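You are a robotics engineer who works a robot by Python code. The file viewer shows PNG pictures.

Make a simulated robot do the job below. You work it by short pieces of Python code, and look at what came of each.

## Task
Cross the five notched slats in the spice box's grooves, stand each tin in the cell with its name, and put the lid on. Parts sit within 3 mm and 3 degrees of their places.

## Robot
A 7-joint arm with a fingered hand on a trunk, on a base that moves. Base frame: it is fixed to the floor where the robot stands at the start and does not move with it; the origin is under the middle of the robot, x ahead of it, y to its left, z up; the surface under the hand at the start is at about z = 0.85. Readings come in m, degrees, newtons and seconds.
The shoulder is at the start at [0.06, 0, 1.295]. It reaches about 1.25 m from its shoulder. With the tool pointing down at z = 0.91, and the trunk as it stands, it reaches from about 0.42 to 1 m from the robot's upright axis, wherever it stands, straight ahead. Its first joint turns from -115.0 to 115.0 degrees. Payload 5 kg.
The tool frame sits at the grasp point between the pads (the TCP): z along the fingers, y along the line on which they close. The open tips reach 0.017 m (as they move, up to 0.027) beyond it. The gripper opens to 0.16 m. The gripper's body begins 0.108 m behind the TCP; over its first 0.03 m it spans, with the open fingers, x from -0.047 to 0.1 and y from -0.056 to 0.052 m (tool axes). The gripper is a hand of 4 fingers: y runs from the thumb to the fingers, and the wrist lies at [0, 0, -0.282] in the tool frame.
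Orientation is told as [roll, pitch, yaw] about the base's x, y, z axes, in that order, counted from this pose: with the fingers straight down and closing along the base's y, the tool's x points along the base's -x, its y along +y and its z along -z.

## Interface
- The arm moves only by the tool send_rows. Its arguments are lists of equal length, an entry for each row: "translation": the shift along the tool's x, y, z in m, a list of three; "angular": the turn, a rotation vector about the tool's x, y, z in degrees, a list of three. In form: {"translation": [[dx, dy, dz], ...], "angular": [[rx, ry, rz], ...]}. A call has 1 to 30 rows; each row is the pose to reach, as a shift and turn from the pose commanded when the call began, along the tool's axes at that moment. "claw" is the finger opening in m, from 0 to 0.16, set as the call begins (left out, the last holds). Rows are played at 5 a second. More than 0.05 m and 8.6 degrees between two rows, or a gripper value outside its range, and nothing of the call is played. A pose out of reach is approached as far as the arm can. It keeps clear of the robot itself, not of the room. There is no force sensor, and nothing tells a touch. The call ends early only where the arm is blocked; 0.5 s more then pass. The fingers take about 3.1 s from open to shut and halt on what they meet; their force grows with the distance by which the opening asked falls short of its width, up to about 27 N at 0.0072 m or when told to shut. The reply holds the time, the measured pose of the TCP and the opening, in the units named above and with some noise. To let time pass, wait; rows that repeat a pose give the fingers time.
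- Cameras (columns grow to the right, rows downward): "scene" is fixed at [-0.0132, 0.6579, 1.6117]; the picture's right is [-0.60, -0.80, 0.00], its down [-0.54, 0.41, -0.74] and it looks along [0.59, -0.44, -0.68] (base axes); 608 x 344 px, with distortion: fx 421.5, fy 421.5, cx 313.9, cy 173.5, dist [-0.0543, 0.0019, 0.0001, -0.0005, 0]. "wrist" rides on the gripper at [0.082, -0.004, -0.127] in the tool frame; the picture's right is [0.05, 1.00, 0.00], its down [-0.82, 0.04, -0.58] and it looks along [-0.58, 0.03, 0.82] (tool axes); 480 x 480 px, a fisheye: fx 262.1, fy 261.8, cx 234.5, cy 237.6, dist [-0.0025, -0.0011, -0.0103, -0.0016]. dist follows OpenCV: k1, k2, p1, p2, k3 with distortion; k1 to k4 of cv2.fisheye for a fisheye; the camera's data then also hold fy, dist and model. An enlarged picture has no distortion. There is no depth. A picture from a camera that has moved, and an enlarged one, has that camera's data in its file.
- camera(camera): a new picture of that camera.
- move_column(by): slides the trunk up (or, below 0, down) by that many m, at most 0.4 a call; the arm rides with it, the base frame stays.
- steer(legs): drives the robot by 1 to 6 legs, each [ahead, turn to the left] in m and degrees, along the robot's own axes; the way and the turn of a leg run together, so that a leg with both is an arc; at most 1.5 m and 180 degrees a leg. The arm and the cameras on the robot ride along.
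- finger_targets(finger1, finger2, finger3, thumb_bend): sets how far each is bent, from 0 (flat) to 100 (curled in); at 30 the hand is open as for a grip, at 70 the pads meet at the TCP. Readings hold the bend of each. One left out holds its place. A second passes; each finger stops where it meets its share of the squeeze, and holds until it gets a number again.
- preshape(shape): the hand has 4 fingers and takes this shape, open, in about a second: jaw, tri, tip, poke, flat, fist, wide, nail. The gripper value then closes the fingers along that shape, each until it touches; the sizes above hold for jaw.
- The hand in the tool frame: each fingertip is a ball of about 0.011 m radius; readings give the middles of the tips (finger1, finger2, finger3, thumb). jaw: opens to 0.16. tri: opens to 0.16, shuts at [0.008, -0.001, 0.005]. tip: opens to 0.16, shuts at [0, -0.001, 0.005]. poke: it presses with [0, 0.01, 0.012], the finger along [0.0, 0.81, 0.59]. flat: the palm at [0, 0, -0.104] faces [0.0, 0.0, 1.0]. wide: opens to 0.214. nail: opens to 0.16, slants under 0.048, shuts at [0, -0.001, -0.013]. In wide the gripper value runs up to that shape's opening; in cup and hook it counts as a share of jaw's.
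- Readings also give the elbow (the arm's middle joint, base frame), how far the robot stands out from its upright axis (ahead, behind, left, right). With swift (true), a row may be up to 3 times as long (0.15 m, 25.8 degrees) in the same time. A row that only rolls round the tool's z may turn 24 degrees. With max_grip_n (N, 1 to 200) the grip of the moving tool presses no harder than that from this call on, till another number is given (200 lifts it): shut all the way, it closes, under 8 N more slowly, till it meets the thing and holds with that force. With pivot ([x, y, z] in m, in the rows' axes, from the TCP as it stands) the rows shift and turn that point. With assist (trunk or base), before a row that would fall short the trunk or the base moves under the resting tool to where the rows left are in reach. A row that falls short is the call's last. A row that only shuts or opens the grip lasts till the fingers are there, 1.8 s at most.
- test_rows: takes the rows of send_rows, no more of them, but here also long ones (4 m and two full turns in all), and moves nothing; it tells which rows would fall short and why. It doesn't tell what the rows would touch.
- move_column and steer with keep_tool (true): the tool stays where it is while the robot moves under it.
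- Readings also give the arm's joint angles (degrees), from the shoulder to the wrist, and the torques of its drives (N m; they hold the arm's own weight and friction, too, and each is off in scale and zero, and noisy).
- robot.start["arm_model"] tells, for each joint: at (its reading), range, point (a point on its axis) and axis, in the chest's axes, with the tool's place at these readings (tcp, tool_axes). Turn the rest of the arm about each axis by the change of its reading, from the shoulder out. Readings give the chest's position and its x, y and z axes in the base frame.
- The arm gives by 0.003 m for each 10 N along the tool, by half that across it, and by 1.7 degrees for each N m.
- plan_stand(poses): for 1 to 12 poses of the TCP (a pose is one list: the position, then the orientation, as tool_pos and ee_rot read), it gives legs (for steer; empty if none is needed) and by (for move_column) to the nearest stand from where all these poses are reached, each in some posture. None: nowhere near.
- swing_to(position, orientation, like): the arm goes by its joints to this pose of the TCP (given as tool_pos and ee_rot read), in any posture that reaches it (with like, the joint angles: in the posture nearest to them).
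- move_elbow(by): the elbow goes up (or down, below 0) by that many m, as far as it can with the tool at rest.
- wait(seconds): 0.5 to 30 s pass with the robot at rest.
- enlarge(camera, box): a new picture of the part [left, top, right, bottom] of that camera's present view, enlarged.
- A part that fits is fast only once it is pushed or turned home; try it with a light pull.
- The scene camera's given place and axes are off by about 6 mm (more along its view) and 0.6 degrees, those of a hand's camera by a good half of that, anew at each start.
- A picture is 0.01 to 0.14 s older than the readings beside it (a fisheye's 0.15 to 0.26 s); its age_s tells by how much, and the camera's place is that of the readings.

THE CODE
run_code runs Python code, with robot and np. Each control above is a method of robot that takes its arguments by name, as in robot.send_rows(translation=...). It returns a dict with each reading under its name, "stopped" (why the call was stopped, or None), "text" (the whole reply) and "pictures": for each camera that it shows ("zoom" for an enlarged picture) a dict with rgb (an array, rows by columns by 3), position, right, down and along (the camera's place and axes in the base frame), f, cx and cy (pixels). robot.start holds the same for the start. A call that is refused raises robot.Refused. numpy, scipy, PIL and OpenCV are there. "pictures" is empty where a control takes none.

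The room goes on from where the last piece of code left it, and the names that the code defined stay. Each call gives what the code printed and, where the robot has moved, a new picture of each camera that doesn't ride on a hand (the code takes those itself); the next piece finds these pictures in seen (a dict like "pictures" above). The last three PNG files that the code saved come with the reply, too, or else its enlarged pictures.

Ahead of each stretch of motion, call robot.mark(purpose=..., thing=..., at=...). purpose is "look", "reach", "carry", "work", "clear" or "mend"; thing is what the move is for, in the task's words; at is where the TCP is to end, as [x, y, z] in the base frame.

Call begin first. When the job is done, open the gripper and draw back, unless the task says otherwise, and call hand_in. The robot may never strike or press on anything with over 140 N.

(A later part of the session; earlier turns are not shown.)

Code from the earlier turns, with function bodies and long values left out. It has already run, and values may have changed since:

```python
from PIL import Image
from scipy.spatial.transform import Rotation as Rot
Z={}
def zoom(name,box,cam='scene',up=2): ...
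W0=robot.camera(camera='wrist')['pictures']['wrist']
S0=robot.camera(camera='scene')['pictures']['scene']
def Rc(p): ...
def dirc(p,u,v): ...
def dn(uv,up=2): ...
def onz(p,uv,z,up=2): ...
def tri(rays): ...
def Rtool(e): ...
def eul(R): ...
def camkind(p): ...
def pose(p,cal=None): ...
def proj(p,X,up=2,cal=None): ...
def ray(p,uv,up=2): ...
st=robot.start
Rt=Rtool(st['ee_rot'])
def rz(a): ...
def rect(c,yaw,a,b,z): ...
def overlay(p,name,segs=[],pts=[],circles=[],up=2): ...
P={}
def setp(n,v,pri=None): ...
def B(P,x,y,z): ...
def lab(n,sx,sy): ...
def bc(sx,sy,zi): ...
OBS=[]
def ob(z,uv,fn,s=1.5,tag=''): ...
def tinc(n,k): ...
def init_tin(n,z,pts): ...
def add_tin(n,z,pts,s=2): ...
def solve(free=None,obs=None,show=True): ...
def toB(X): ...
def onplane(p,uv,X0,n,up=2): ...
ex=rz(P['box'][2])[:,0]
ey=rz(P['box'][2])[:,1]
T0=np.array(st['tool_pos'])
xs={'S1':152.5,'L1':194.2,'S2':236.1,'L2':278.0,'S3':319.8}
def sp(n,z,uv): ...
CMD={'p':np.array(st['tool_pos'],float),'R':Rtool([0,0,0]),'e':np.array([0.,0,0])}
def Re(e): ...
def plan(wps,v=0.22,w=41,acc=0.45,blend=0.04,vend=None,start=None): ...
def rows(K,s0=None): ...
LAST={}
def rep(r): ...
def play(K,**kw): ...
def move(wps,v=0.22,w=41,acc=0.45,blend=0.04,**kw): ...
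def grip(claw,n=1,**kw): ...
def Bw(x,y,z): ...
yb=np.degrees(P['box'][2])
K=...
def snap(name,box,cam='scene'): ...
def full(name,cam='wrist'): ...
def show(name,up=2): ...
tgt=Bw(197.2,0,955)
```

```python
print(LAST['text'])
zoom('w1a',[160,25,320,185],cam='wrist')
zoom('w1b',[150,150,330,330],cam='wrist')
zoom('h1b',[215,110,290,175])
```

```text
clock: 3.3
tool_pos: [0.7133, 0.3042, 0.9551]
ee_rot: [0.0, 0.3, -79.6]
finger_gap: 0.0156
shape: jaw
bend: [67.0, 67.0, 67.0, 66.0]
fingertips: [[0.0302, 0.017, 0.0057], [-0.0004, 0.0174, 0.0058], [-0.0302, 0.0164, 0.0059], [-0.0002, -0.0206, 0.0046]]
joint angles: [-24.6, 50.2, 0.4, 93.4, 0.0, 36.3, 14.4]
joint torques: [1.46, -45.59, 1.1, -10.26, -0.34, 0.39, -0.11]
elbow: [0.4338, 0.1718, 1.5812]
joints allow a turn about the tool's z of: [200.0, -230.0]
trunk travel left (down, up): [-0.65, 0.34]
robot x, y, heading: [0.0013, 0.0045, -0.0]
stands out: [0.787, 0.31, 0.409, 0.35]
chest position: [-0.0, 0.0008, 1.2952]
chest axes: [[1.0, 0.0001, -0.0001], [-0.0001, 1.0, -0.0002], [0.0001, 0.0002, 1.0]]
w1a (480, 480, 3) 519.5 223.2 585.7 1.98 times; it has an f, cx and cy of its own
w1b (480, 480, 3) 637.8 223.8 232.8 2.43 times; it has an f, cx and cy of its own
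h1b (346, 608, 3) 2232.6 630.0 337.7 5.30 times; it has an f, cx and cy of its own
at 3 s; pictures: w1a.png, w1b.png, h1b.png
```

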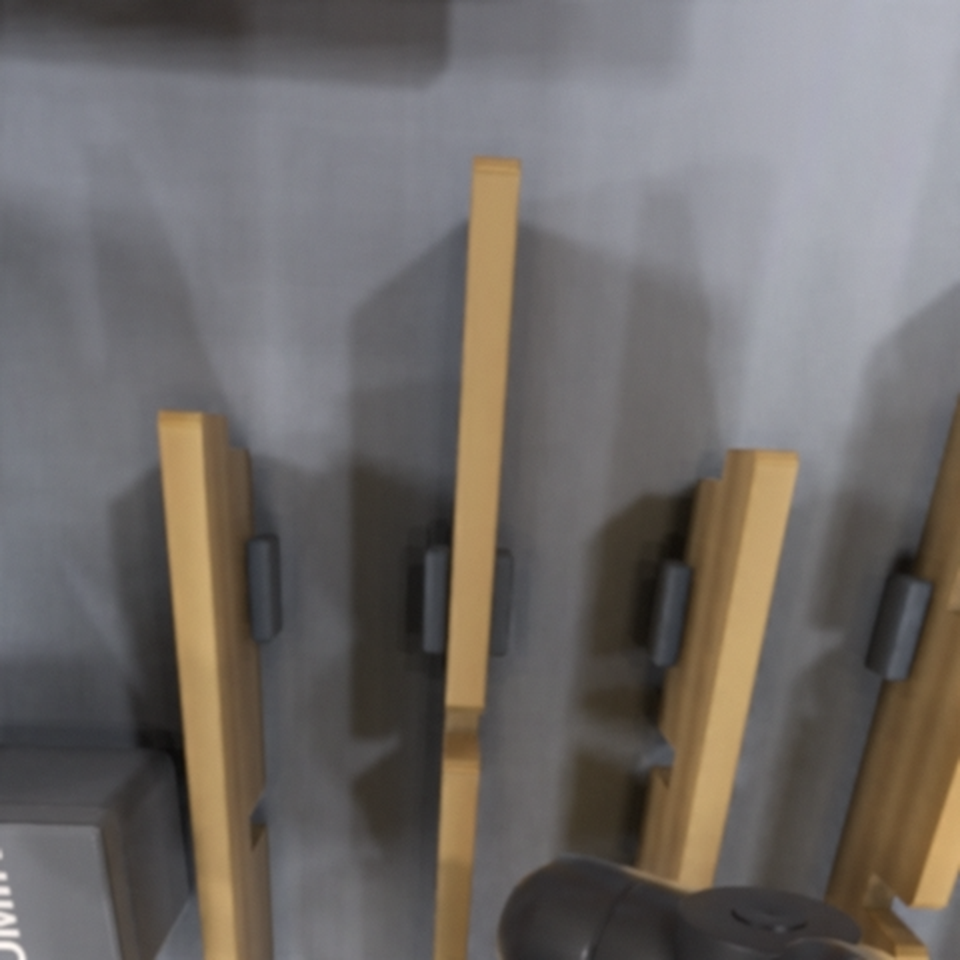

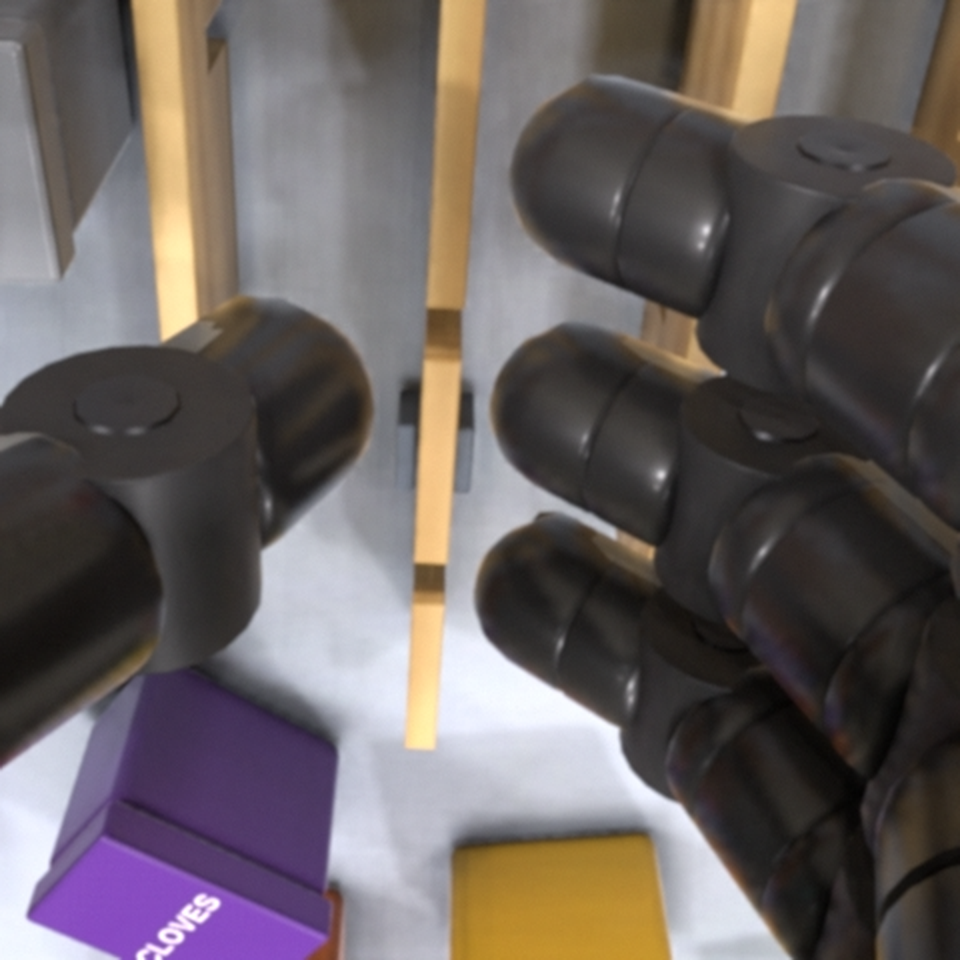

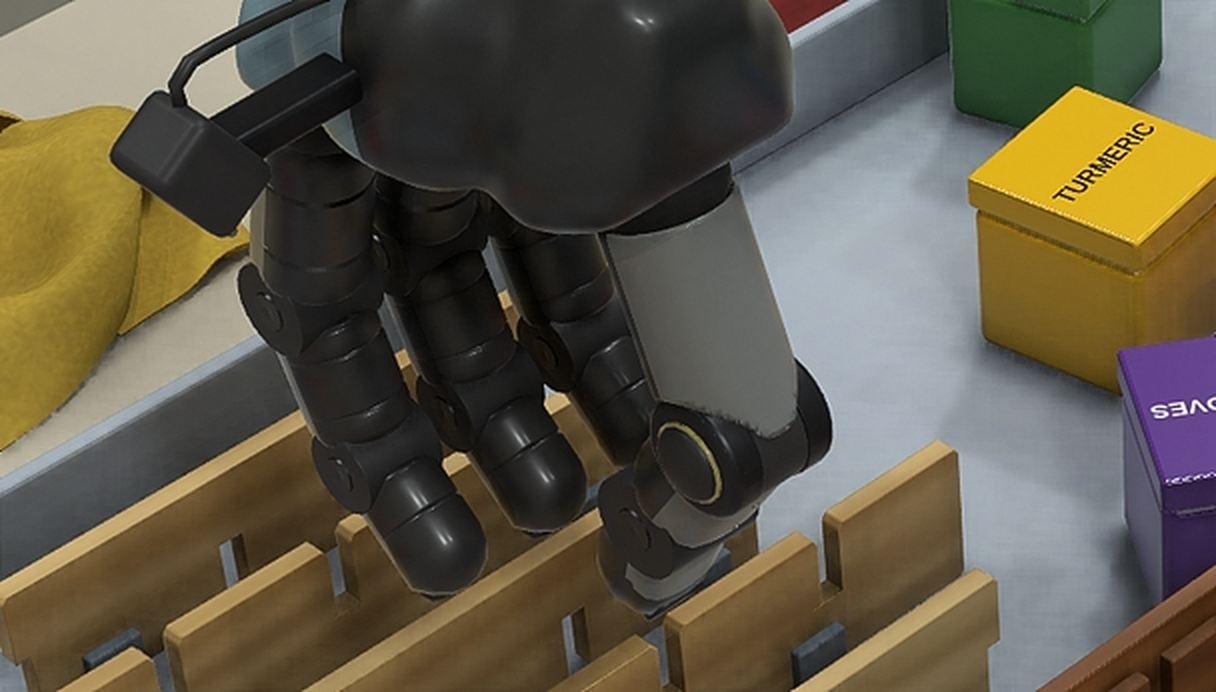

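```python
zoom('w1c',[20,60,170,270],cam='wrist')
zoom('w1d',[150,270,300,390],cam='wrist')
zoom('w1e',[280,45,420,210],cam='wrist')
```

```text
w1c (480, 480, 3) 345.6 538.7 423.0 1.32 times; it has an f, cx and cy of its own
w1d (480, 480, 3) 714.4 272.2 -50.7 2.73 times; it has an f, cx and cy of its own
w1e (480, 480, 3) 427.1 -50.6 525.4 1.63 times; it has an f, cx and cy of its own
at 3 s; pictures: w1c.png, w1d.png, w1e.png
```

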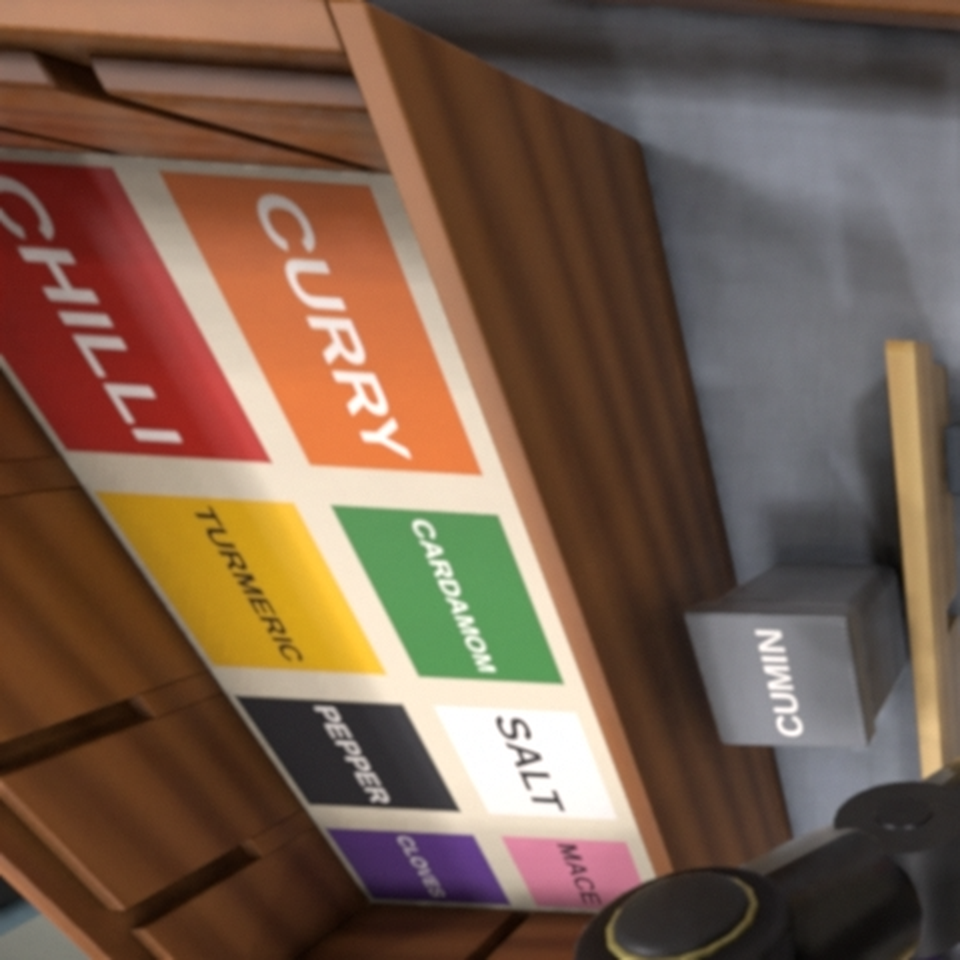

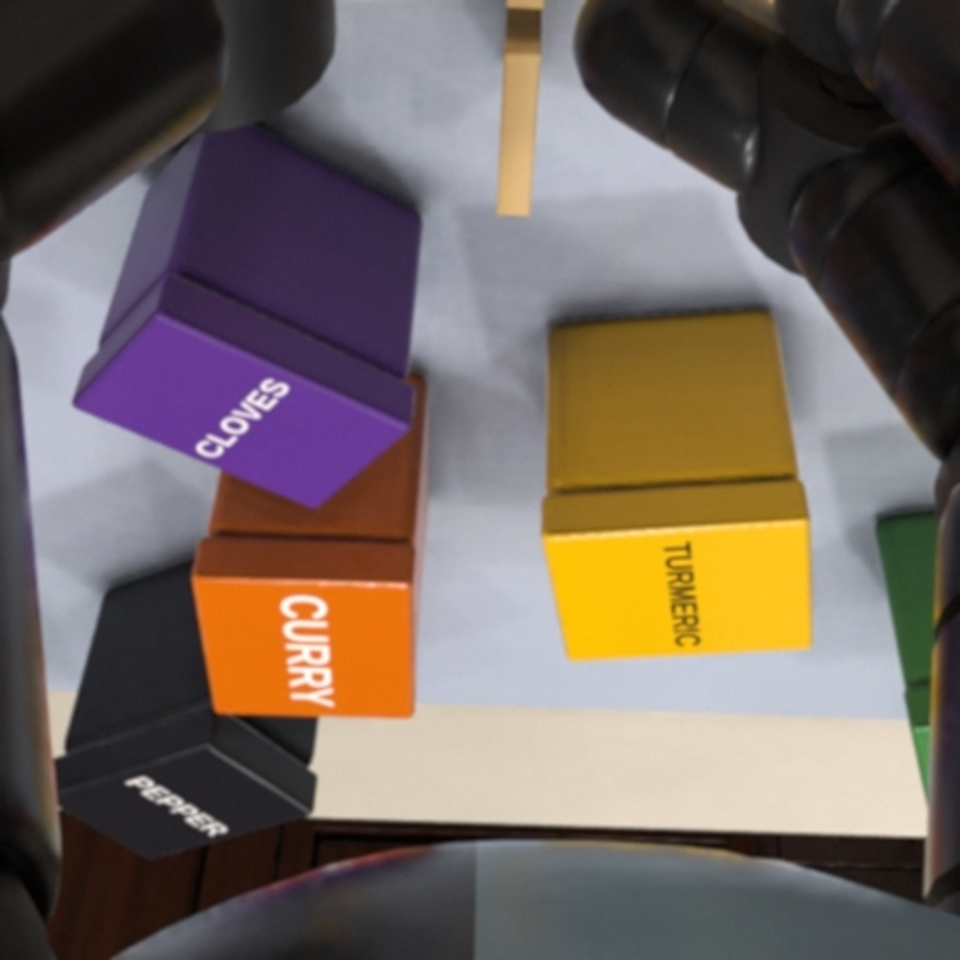

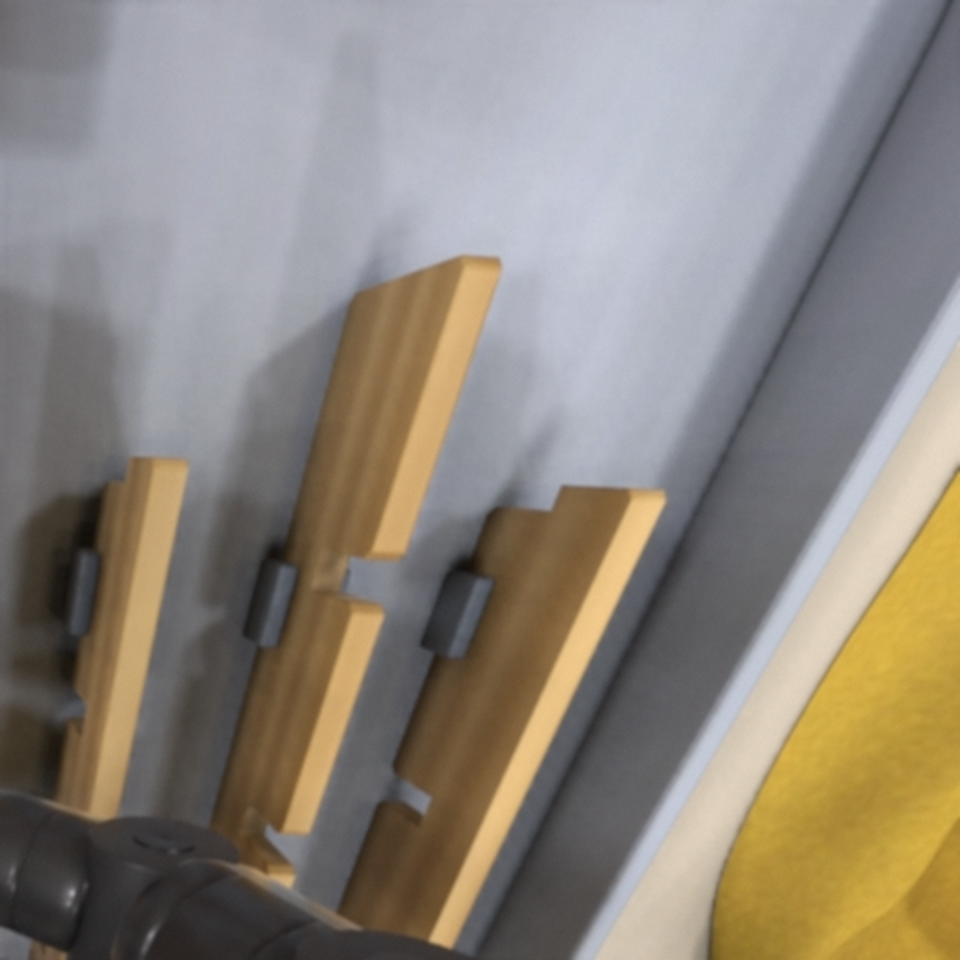

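```python
VIEW={}
def viewof(p): return tuple(np.round(p['position'],4))
def pose(p,cal=None):
    cal=cal or P
    if '_v' not in p:
        p['_R']=Rc(p); p['_k']=camkind(p); p['_v']=None
        if p['_k']=='wrist':
            p['_v']=VIEW.setdefault(viewof(p),'v%d'%len(VIEW))
    c=cal[p['_k']]; R=p['_R']
    o=np.array(p['position'])+R@c[:3]; R=R@Rot.from_rotvec(c[3:]).as_matrix()
    if p['_v'] in cal:
        d=cal[p['_v']]; o=o+d[:3]; R=Rot.from_rotvec(d[3:]).as_matrix()@R
    return o,R
def addview(z):
    pose(Z[z]); v=Z[z]['_v']
    if v not in P: setp(v,np.zeros(6),[.0004]*3+[.0012]*3)
    return v
addview('wbox');addview('w1a')
for n,q in {'CURRY':{(0,1):(160,171),(1,1):(369,185),(1,0):(482,475),(0,0):(311,465)},'CHILLI':{(1,1):(111,168),(1,0):(272,463),(0,0):(66,450)},'TURMERIC':{(0,1):(95,492),(1,1):(294,502),(1,0):(387,674),(0,0):(215,666)},'CARDAMOM':{(0,1):(331,504),(1,1):(498,514),(1,0):(564,684),(0,0):(420,677)},'PEPPER':{(0,1):(237,696),(1,1):(403,704),(1,0):(460,811),(0,0):(312,806)},'SALT':{(0,1):(434,706),(1,1):(576,713),(1,0):(617,819),(0,0):(489,813)},'CLOVES':{(0,1):(326,828),(1,1):(472,835),(1,0):(508,905),(0,0):(374,899)},'MACE':{(0,1):(501,837),(1,1):(626,843),(0,0):(535,906)}}.items():
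    for s,uv in q.items(): ob('w1c',uv,lab(n,*s),2,n)
ob('w1c',(640,143),bc(1,1,3),3,'box');ob('w1c',(361,-1),bc(1,1,2),4,'box')
add_tin('CUMIN','w1c',[(685,613),(845,615),(868,745),(722,743)],2)
add_tin('CLOVES','w1d',[(161,313),(410,425),(315,507),(74,404)],3)
add_tin('CURRY','w1d',[(194,575),(413,587),(414,716),(215,713)],3)
add_tin('TURMERIC','w1d',[(543,535),(808,519),(811,647),(568,659)],3)
setp('sd',[0.9045,0.006,0.2245,0.169,0.0015],[1,0.0005,1,1,0.0005])
SL={'S1':155.5,'L1':197.2,'S2':239.1,'L2':281,'S3':322.8}
for n,x in SL.items(): setp(n,np.r_[Bw(x,0,0)[:2],P['box'][2]])
def slp(n,sx,sy,kind):
    def f(P):
        zt,t,LL,LS,ch=P['sd']; L=LL if n[0]=='L' else LS
        y,z={'top':(L/2-ch,zt),'end':(L/2,zt-ch)}[kind]
        return rz(P[n][2])@[sx*t/2,sy*y,0]+[P[n][0],P[n][1],z]
    return f
for n,z,uv,a in [('L1','w1a',(473,156),(-1,1,'end')),('L1','w1a',(522,159),(1,1,'end')),('L1','w1b',(405,748),(-1,-1,'top')),('L1','w1b',(435,749),(1,-1,'top')),
 ('S1','w1a',(159,410),(-1,1,'end')),('S1','w1a',(203,412),(1,1,'end')),('S2','w1a',(798,452),(1,1,'end')),('S2','w1a',(755,450),(-1,1,'end')),
 ('L2','w1e',(462,255),(-1,1,'end')),('L2','w1e',(501,257),(1,1,'end')),('S3','w1e',(630,488),(-1,1,'end')),('S3','w1e',(666,490),(1,1,'end'))]:
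    ob(z,uv,slp(n,*a),2,n)
for n,a,b in [('S1',(616,537),(1064,381)),('L1',(357,507),(1018,230)),('S2',(337,326),(786,206)),('L2',(92,300),(750,65)),('S3',(83,135),(529,42))]:
    ob('sA',a,slp(n,1,1,'end'),2,n); ob('sB',b,slp(n,1,-1,'top'),2,n)
for n,b in [('S1',(1088,398)),('L1',(1041,246)),('S2',(808,221)),('L2',(773,80)),('S3',(550,56))]: ob('sB',b,slp(n,-1,-1,'end'),2.5,n)
solve()
T1=np.array(LAST['tool_pos']);R1=Rtool(LAST['ee_rot'])
tips1=T1+np.array(LAST['fingertips'])@R1.T
for k in ['w1b','h1b']: overlay(Z[k],'o_'+k,circles=[(t,r) for t,r in zip(tips1,[.011,.011,.011,.013])])
for n,a,b in [('DIP',(335,470),('w1b',(843,148))),('thIP',(633,528),('w1b',(126,403))),('PIP',(265,308),('W1',(752,433))),('thMP',(690,462),('W1',(198,526)))]:
    X,e=tri([ray(Z['h1b'],a),ray(Z[b[0]],b[1])]); print(n,(X-T1)@R1*1000,np.array(e)*1000)
for n in SL: print(n,toB(np.r_[P[n][:2],0])*1000,np.degrees(P[n][2]-P['box'][2]))
print('tcp',toB(T1)*1000)
```

```text
cost 60.45674627021922 539
scene [-0.0041 -0.0068  0.002   0.0058  0.0014 -0.0052] +- [3.1207 1.5934 2.9177 1.2885 2.5209 2.0527]
wrist [-0.0009 -0.0005 -0.0035  0.0004 -0.0054 -0.0041] +- [0.9563 0.8565 1.0263 1.5092 1.9463 2.4644]
box [0.5173 0.2701 0.1809] +- [1.0054 1.0759 2.8989]
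boxd [0.1813 0.238  0.9364 0.863  0.8705] +- [0.5897 0.7433 0.9395 1.0958 0.9707]
lx [-0.0787 -0.0251 -0.0148  0.031   0.0414  0.0792] +- [0.3571 0.245  0.2444 0.2552 0.2824 0.3423]
ly [-0.1074 -0.0735 -0.0633 -0.0213 -0.0112  0.0392  0.0491  0.1072] +- [0.407  0.3406 0.3174 0.2789 0.27   0.2925 0.3002 0.4057]
tinz [0.9178] +- [0.8931]
FENNEL [ 0.4962  0.0003 -0.2252  0.0422  0.0381] +- [0.9016 0.9799 9.3558 0.4458 0.5622]
MUSTARD [0.5615 0.0238 0.391  0.0381 0.0497] +- [0.798  0.8432 9.8169 0.5574 0.6508]
MACE [0.5704 0.0936 0.051  0.0462 0.0342] +- [ 0.7666  0.8241 10.3404  0.516   0.596 ]
CINNAMON [ 0.5819 -0.0626  0.256   0.0377  0.0582] +- [0.8458 0.8341 8.6508 0.5537 0.6574]
PEPPER [ 0.6942 -0.0216  0.7729  0.0541  0.0414] +- [0.705  0.601  8.7347 0.5619 0.5708]
CURRY [0.7157 0.0616 0.1857 0.0465 0.0582] +- [0.6036 0.571  7.1756 0.4807 0.5365]
TURMERIC [0.7895 0.1049 0.3479 0.0541 0.0498] +- [0.5881 0.568  7.2664 0.4888 0.5328]
CLOVES [0.6913 0.1441 1.1477 0.0339 0.0537] +- [ 0.6659  0.7126 10.7309  0.6298  0.6308]
CARDAMOM [0.891  0.0506 0.4755 0.0462 0.0493] +- [ 0.8245  0.6387 12.154   0.808   0.7309]
SALT [0.7844 0.6083 0.1419 0.0465 0.0425] +- [1.7358 1.5397 8.1892 0.6554 0.422 ]
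CHILLI [ 0.77    0.5206 -0.0523  0.0581  0.054 ] +- [1.4914 1.3448 8.1044 0.7282 0.5571]
CUMIN [0.6351 0.3048 0.2114 0.0379 0.0344] +- [0.9179 0.944  9.2921 0.4811 0.4324]
v0 [-0.      0.      0.     -0.0002  0.      0.0003] +- [0.3941 0.3914 0.3663 1.1148 1.0856 1.0316]
v1 [-0.     -0.     -0.     -0.     -0.     -0.0003] +- [0.3937 0.3935 0.3649 1.0892 1.0878 1.0293]
sd [0.9043 0.0062 0.2257 0.1695 0.0011] +- [1.0233 0.1658 0.7    0.5512 0.3421]
S1 [0.6702 0.298  0.1786] +- [0.8868 0.8935 4.3943]
L1 [0.7118 0.3055 0.18  ] +- [0.8464 0.8657 3.1495]
S2 [0.7532 0.3131 0.1784] +- [0.9038 0.8688 4.5227]
L2 [0.7946 0.3207 0.1792] +- [0.9456 0.8816 3.9167]
S3 [0.8362 0.3283 0.1763] +- [1.0058 0.9132 4.8631]
  big wbox [507. 746.] CARDAMOM [-5.5659  0.7794]
DIP [ 44.0668  33.3236 -15.0165] [0.8251 0.8251]
thIP [ 14.7342 -34.2541 -18.8927] [0.4717 0.4717]
PIP [ 46.0888  47.4809 -54.4952] [0.574 0.574]
thMP [ 16.4443 -58.7121 -52.6032] [0.5145 0.5145]
S1 [[155.4454  -0.0721   0.    ]] -0.12862148310124458
L1 [[197.7509  -0.1414   0.    ]] -0.04902392851661904
S2 [[239.8151  -0.1301   0.    ]] -0.14157048957426158
L2 [[281.9467  -0.0761   0.    ]] -0.09417693594335202
S3 [[324.1826  -0.0735   0.    ]] -0.2637650974151229
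tcp [[198.9748  -1.7206 955.1   ]]
at 3 s; pictures: o_w1b.png, o_h1b.png
```

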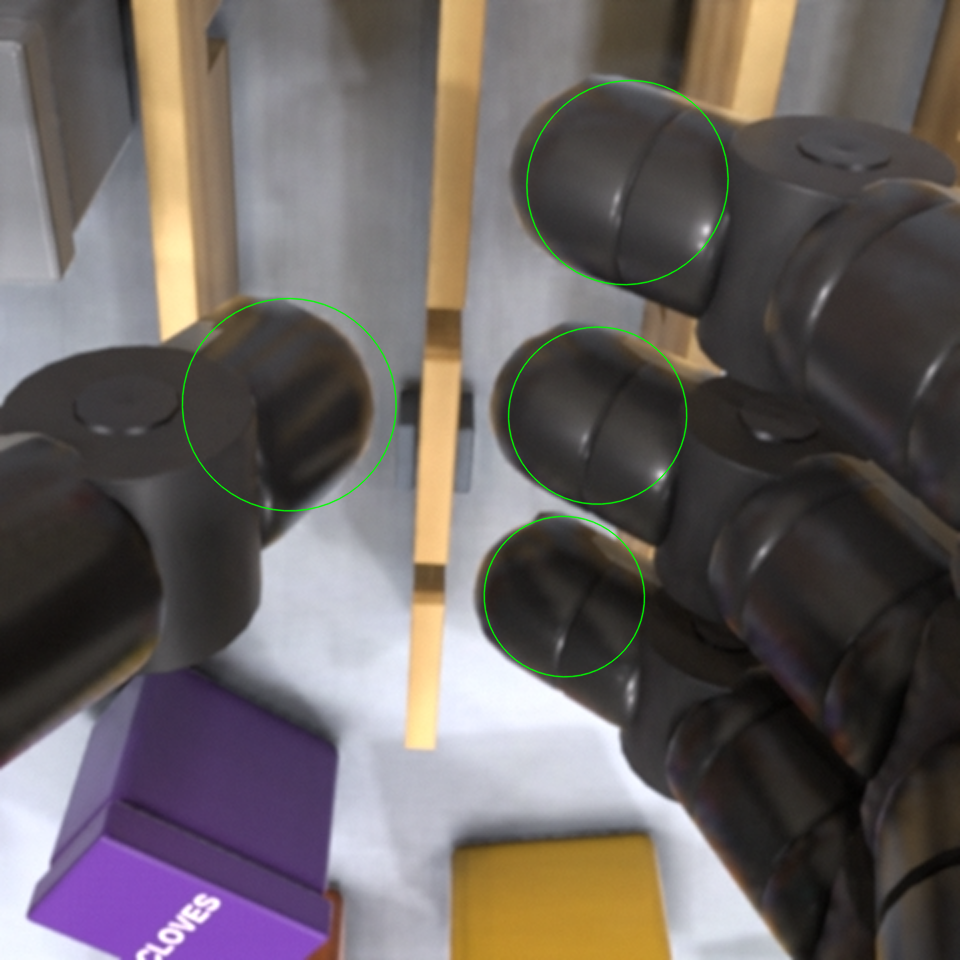

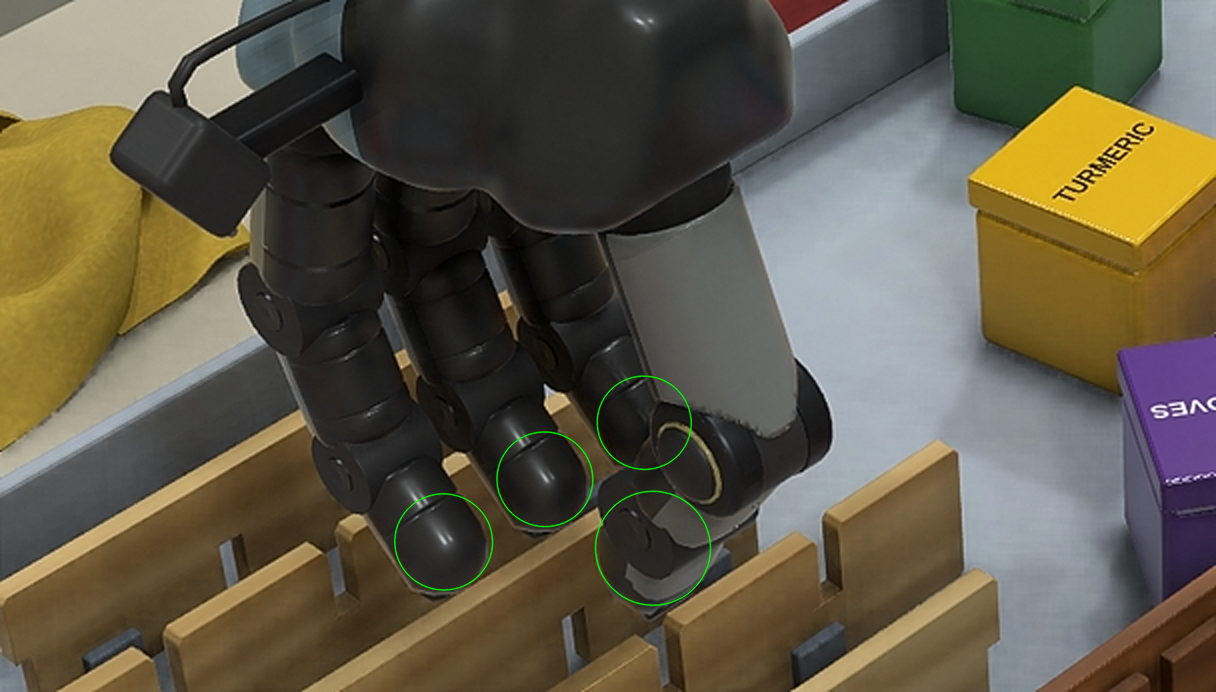

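```python
OBS[:]=[o for o in OBS if not (o[0]=='wth') and not (o[0]=='wbox' and tuple(o[1])==(507,746))]
def tipfn(t,v=None): return lambda P:t
for uv,t in zip([(612,178),(581,412),(555,596)],tips1): ob('w1b',uv,tipfn(t),4,'tip')
for uv,t in zip([(438,542),(540,481)],tips1): ob('h1b',uv,tipfn(t),3,'tip')
solve(show=False)
for k in ['scene','wrist','box','boxd','sd','tinz','L1']: print(k,P[k])
for o in OBS:
    if o[4]=='tip': print(o[0],proj(Z[o[0]],o[2](P))[0]-o[1])
# gap centre in the calibrated frame
a=onz(Z['w1b'],(373,408),T1[2]-0.0046);b=onz(Z['w1b'],(492,410),T1[2]-0.0058)
print('pads in tool',(a-T1)@R1*1000,(b-T1)@R1*1000)
print('slat in tool',(np.r_[P['L1'][:2],P['sd'][0]]-T1)@R1*1000)
```

```text
scene [-0.0056 -0.007   0.0044  0.0059  0.0022 -0.0034]
wrist [ 0.0002 -0.0002 -0.0026  0.0007 -0.0073 -0.0027]
box [0.5186 0.2701 0.1787]
boxd [0.1812 0.2376 0.936  0.8626 0.8702]
sd [0.9038 0.0062 0.2254 0.1693 0.0011]
tinz [0.9174]
L1 [0.7131 0.3051 0.1778]
hand [ 0.2933 -3.136 ]
hand [ 1.2678 -3.817 ]
hand [ 2.258  -3.2585]
hand [ 2.5342 -2.0136]
wf [ 0.1694 -6.0165]
wf [ 0.4673 -7.5063]
wf [ 1.9499 -9.1178]
w1b [3.8556 0.451 ]
w1b [6.8767 0.1096]
w1b [ 0.9799 -2.1991]
h1b [5.666  1.8057]
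h1b [ 4.9387 -0.1602]
pads in tool [-0.4718 -9.1302  4.5976] [-0.7341  5.5298  5.7962]
slat in tool [ 0.6389 -0.0298 51.283 ]
at 3 s; pictures: none, as the robot has not moved
```

```python
def err(): return np.array(LAST['tool_pos'])-CMD['p']
def tcp_for(point,e,local): return np.array(point)-Re(e)@np.array(local)
yb=np.degrees(P['box'][2])
e=np.array([-3,0,yb-90.])
gp=np.r_[P['L1'][:2],P['sd'][0]-0.0065]
des=tcp_for(gp,e,[0,-0.0015,0.005]); E=err(); print(des,E)
ec=e+[0,-0.15,0]
robot.mark(purpose='reach',thing='long notched slat',at=list(map(float,des)))
r=move([(des-E+[0,0,0.025],ec),(des-E,ec)],v=0.08,claw=0.0105,blend=0.01)
print('des err',(np.array(r['tool_pos'])-des)*1000)
zoom('w2b',[150,130,330,310],cam='wrist')
zoom('h2',[205,135,295,195])
```

```text
[0.7143 0.3053 0.9024] [ 0.0019 -0.0003  0.0001]
t 4.8 stopped None pos [0.7122, 0.3063, 0.9022] err mm [-0.2  0.7 -0.1] rot err [ 0.1   0.06 -0.16] gap 0.0112
  bend [67.0, 67.0, 67.0, 68.0] tips [[30.0, 15.8, 6.8], [0.1, 15.4, 6.0], [-30.2, 15.7, 6.5], [-0.3, -17.9, 4.4]] q [-25.9, 53.9, -0.6, 94.6, -0.6, 28.7, 15.6] tq [-0.24, -44.4, 1.07, -9.68, -0.28, 0.14, -0.16]
des err [-2.1234  0.993  -0.1927]
w2b (480, 480, 3) 629.4 223.7 290.4 2.40 times; it has an f, cx and cy of its own
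h2 (346, 608, 3) 2419.2 671.9 221.5 5.74 times; it has an f, cx and cy of its own
at 5 s; pictures: scene, w2b.png, h2.png
```

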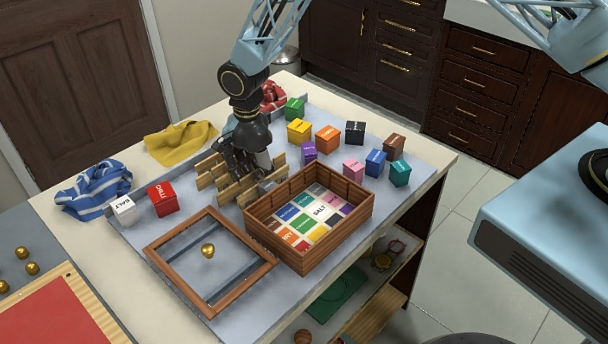

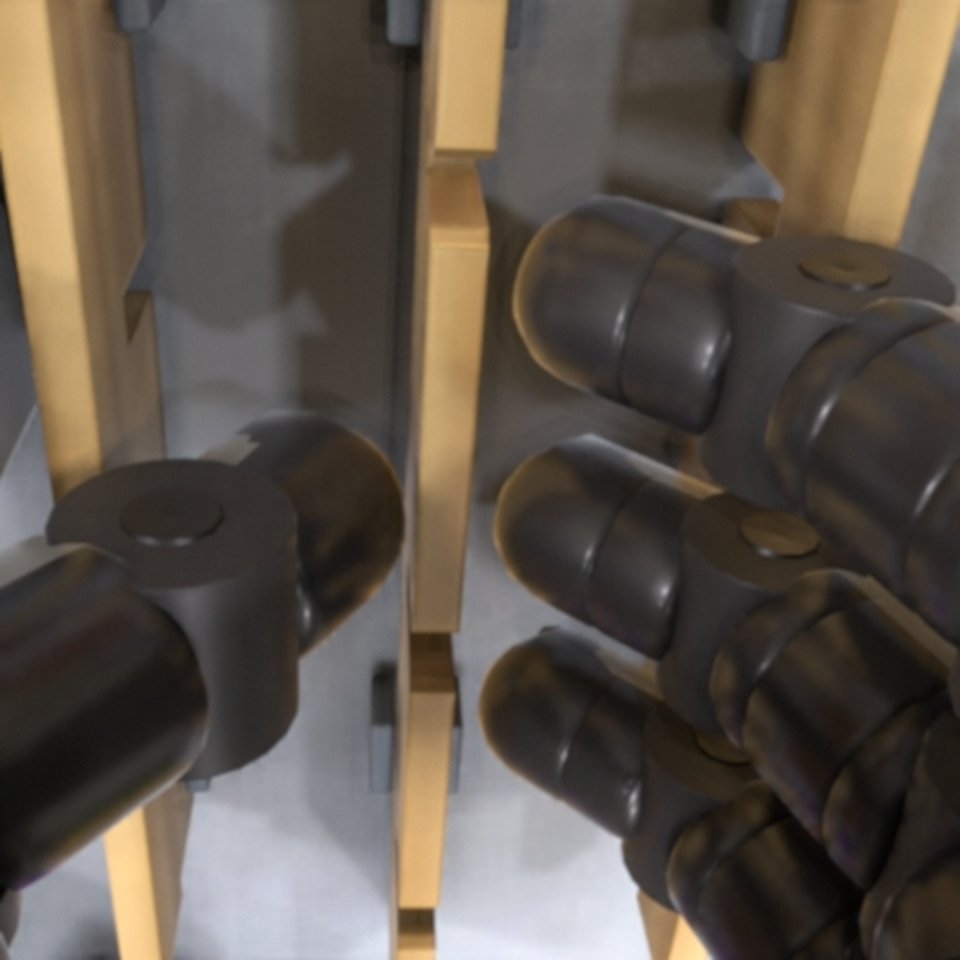

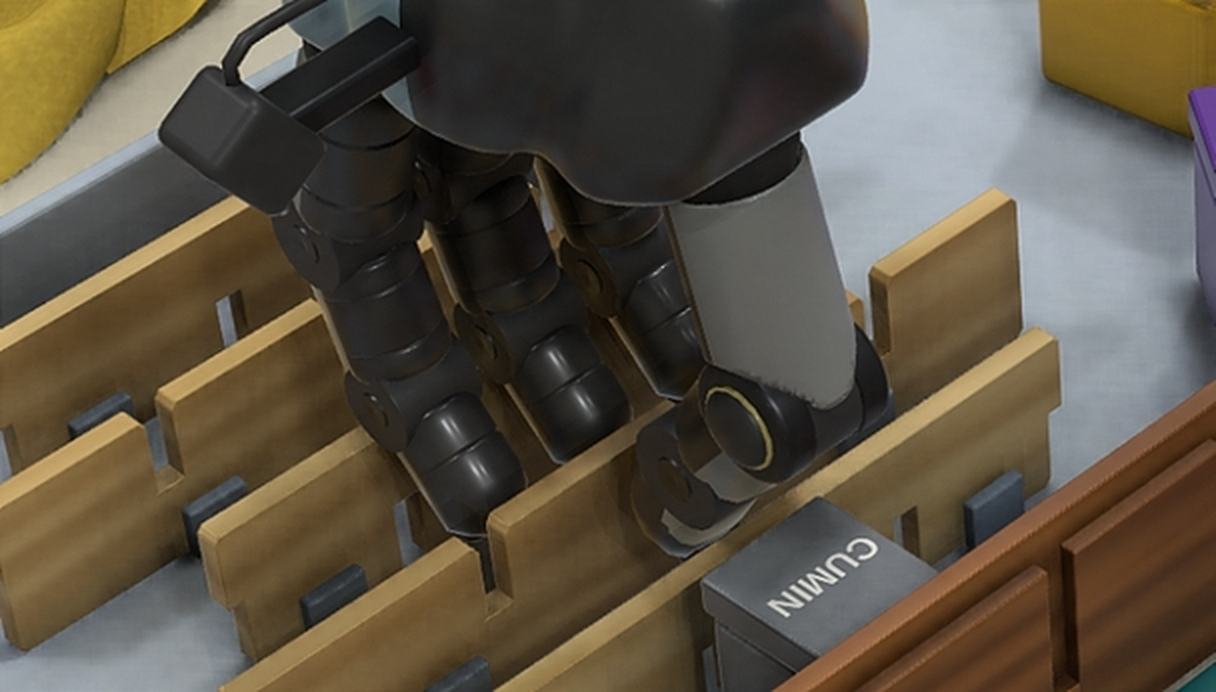

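```python
K=np.array([np.r_[CMD['p']+ex*0.0012,CMD['e']]]*4)
r=play(K,claw=0.0,max_grip_n=15)
zoom('w3b',[150,130,330,310],cam='wrist')
```

```text
t 5.8 stopped None pos [0.7131, 0.3059, 0.9014] err mm [-0.5  0.1 -0.9] rot err [ 0.2   0.06 -0.16] gap 0.0025
  bend [70.0, 70.0, 70.0, 69.0] tips [[29.9, 10.5, 5.7], [-0.7, 11.1, 5.5], [-30.1, 10.9, 5.1], [0.4, -13.5, 3.9]] q [-25.8, 54.1, -0.6, 94.3, -0.6, 28.9, 15.5] tq [0.75, -44.49, 1.14, -10.38, -0.34, 0.27, -0.03]
w3b (480, 480, 3) 629.4 223.7 290.4 2.40 times; it has an f, cx and cy of its own
at 6 s; pictures: scene, w3b.png
```

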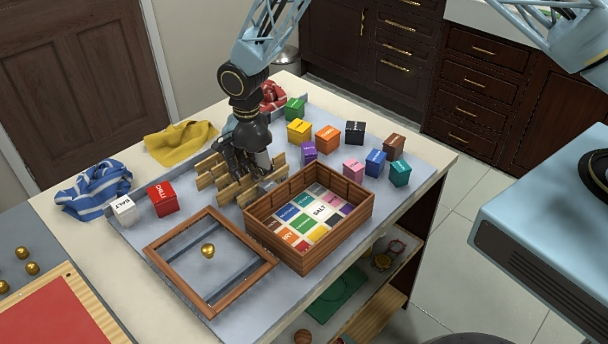

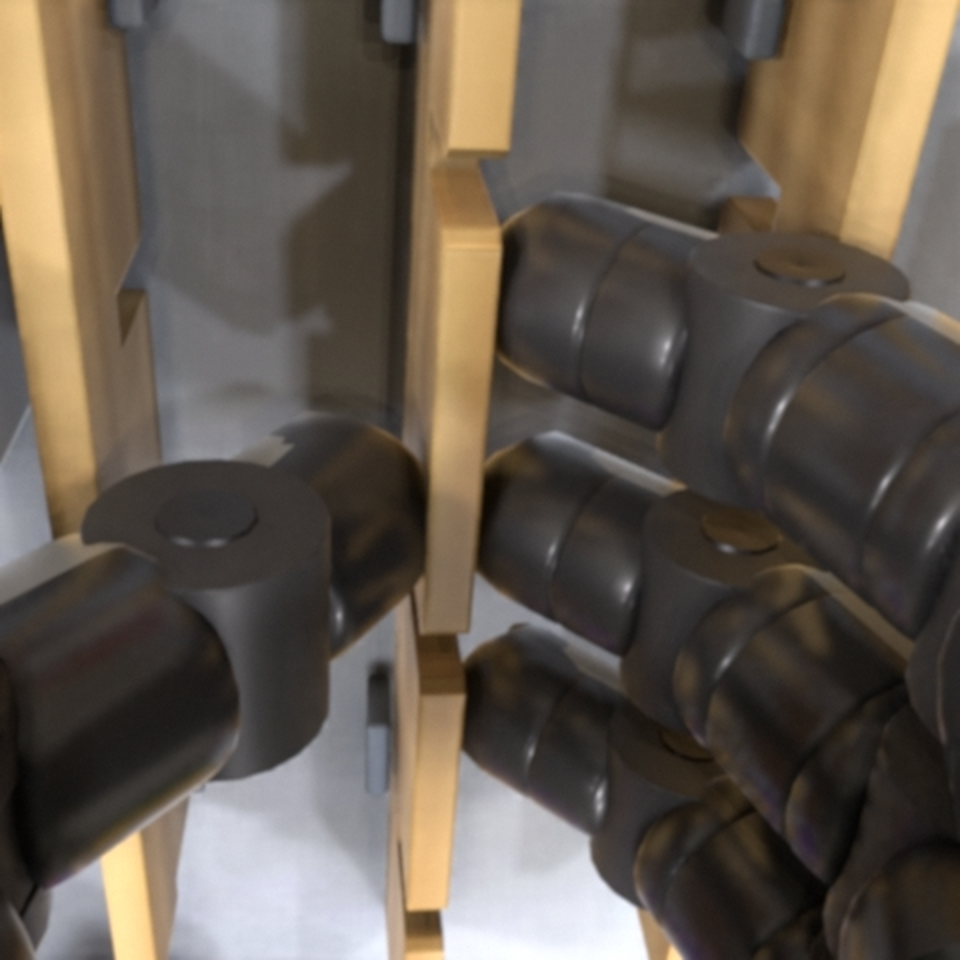

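```python
p0=CMD['p'].copy(); e=CMD['e'].copy()
hov=tcp_for(Bw(36,0,0),e,[0,-0.0015,0.005]);hov[2]=0.982
robot.mark(purpose='carry',thing='long notched slat',at=[float(hov[0]),float(hov[1]),0.912])
r=move([([p0[0],p0[1],1.0],e),([hov[0],hov[1],1.0],e),(hov,e)],v=0.16,acc=0.3,blend=[(0.035,0.05),(0.05,0.015)])
full('W4');show('W4')
zoom('h4',[235,140,375,255])
```

```text
t 8.5 stopped None pos [0.5558, 0.2764, 0.9816] err mm [ 0.6 -0.4 -0.4] rot err [ 0.2  -0.04 -0.17] gap 0.0026
  bend [70.0, 70.0, 70.0, 69.0] tips [[29.9, 10.5, 5.7], [-0.7, 11.1, 5.5], [-30.1, 10.9, 5.1], [0.4, -13.5, 3.9]] q [-30.8, 36.7, -1.3, 120.1, -0.5, 20.5, 19.8] tq [1.54, -35.99, 1.11, -8.16, -0.13, 0.31, -0.05]
h4 (346, 608, 3) 1262.4 330.7 100.5 3.00 times; it has an f, cx and cy of its own
at 9 s; pictures: scene, W4.png, h4.png
```

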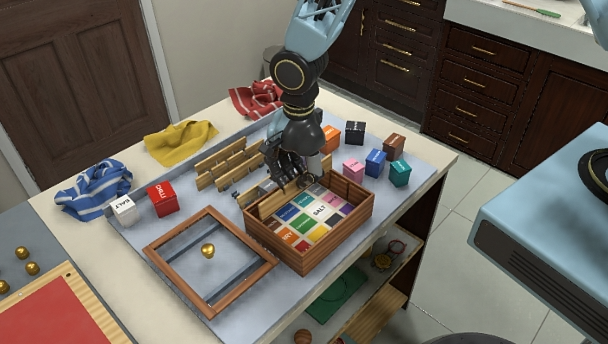

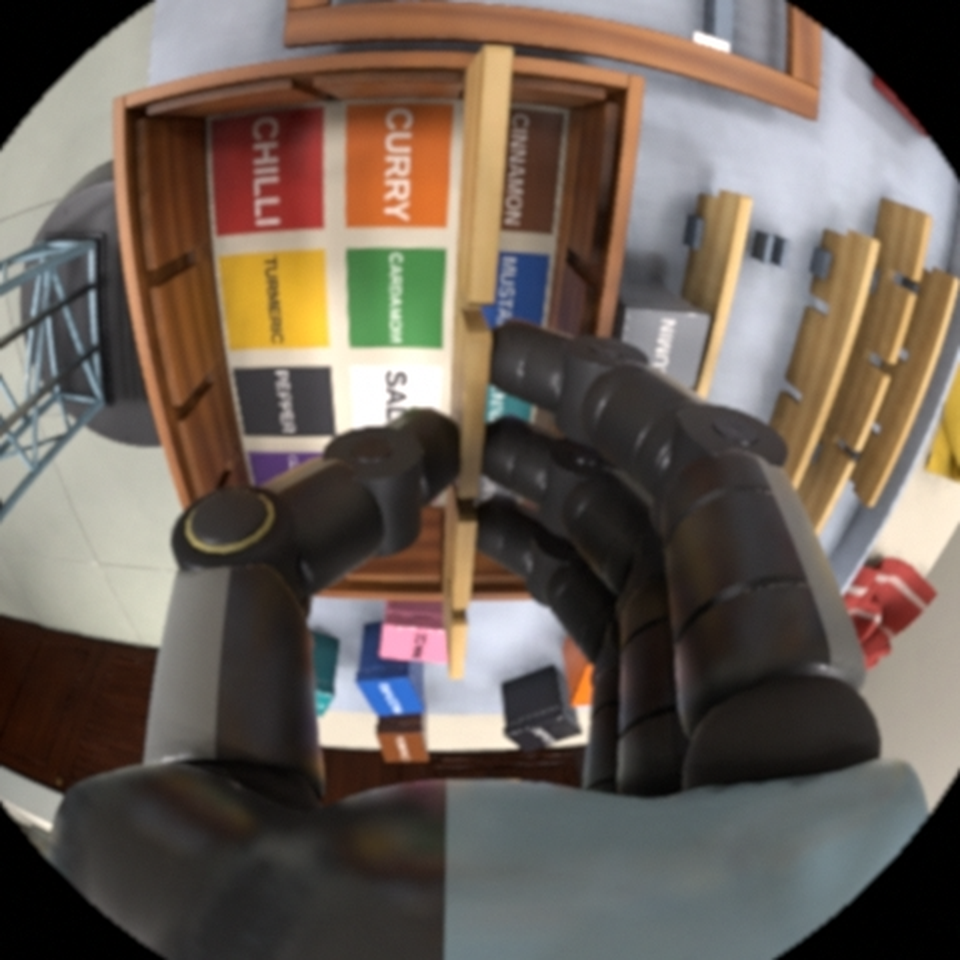

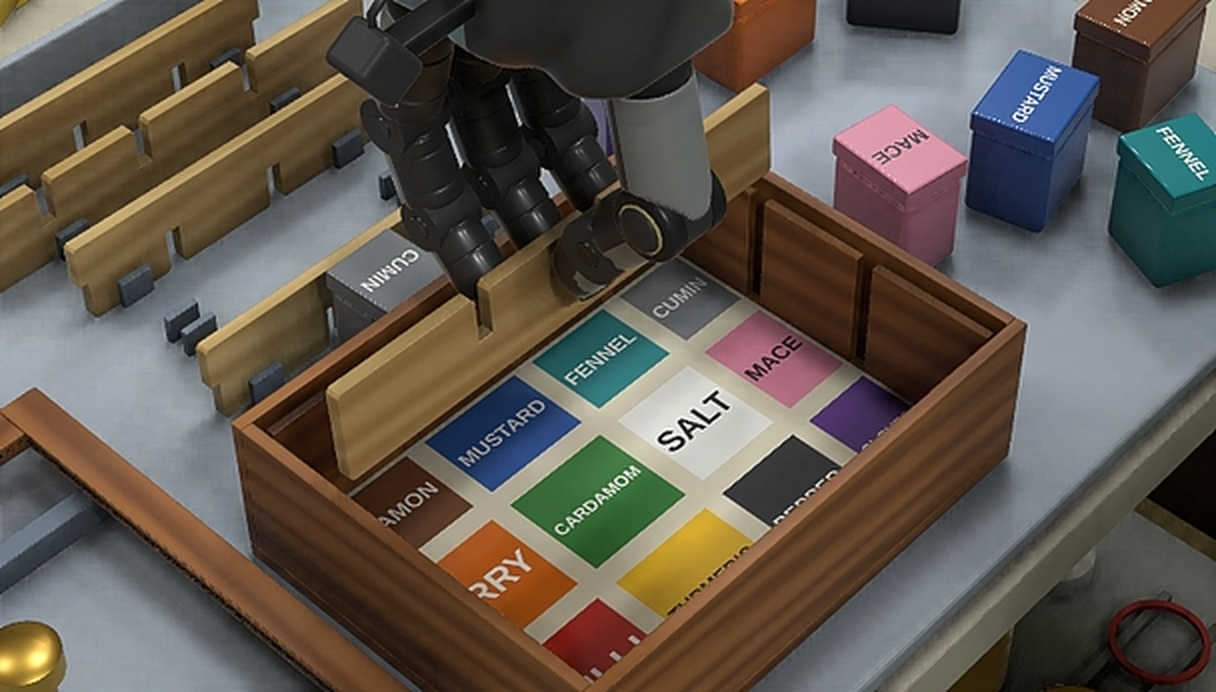

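```python
zoom('w4a',[205,12,285,80],cam='wrist')
zoom('w4b',[195,275,265,345],cam='wrist')
snap('w4c',[100,45,235,180],'wrist');snap('w4d',[105,120,240,245],'wrist');snap('w4e',[50,30,180,140],'wrist');snap('w4f',[240,28,330,170],'wrist');snap('w4g',[205,100,275,260],'wrist')
snap('h4a',[238,185,310,235]);snap('h4b',[290,145,360,195])
a=np.vstack([Z['h4a']['rgb'],Z['h4b']['rgb']]);Image.fromarray(a).resize((1216,1384),Image.LANCZOS).save('h4ab.png')
```

```text
w4a (480, 480, 3) 928.3 186.7 1119.3 3.54 times; it has an f, cx and cy of its own
w4b (480, 480, 3) 1626.4 269.9 -234.1 6.21 times; it has an f, cx and cy of its own
at 9 s; pictures: w4a.png, w4b.png, h4ab.png
```

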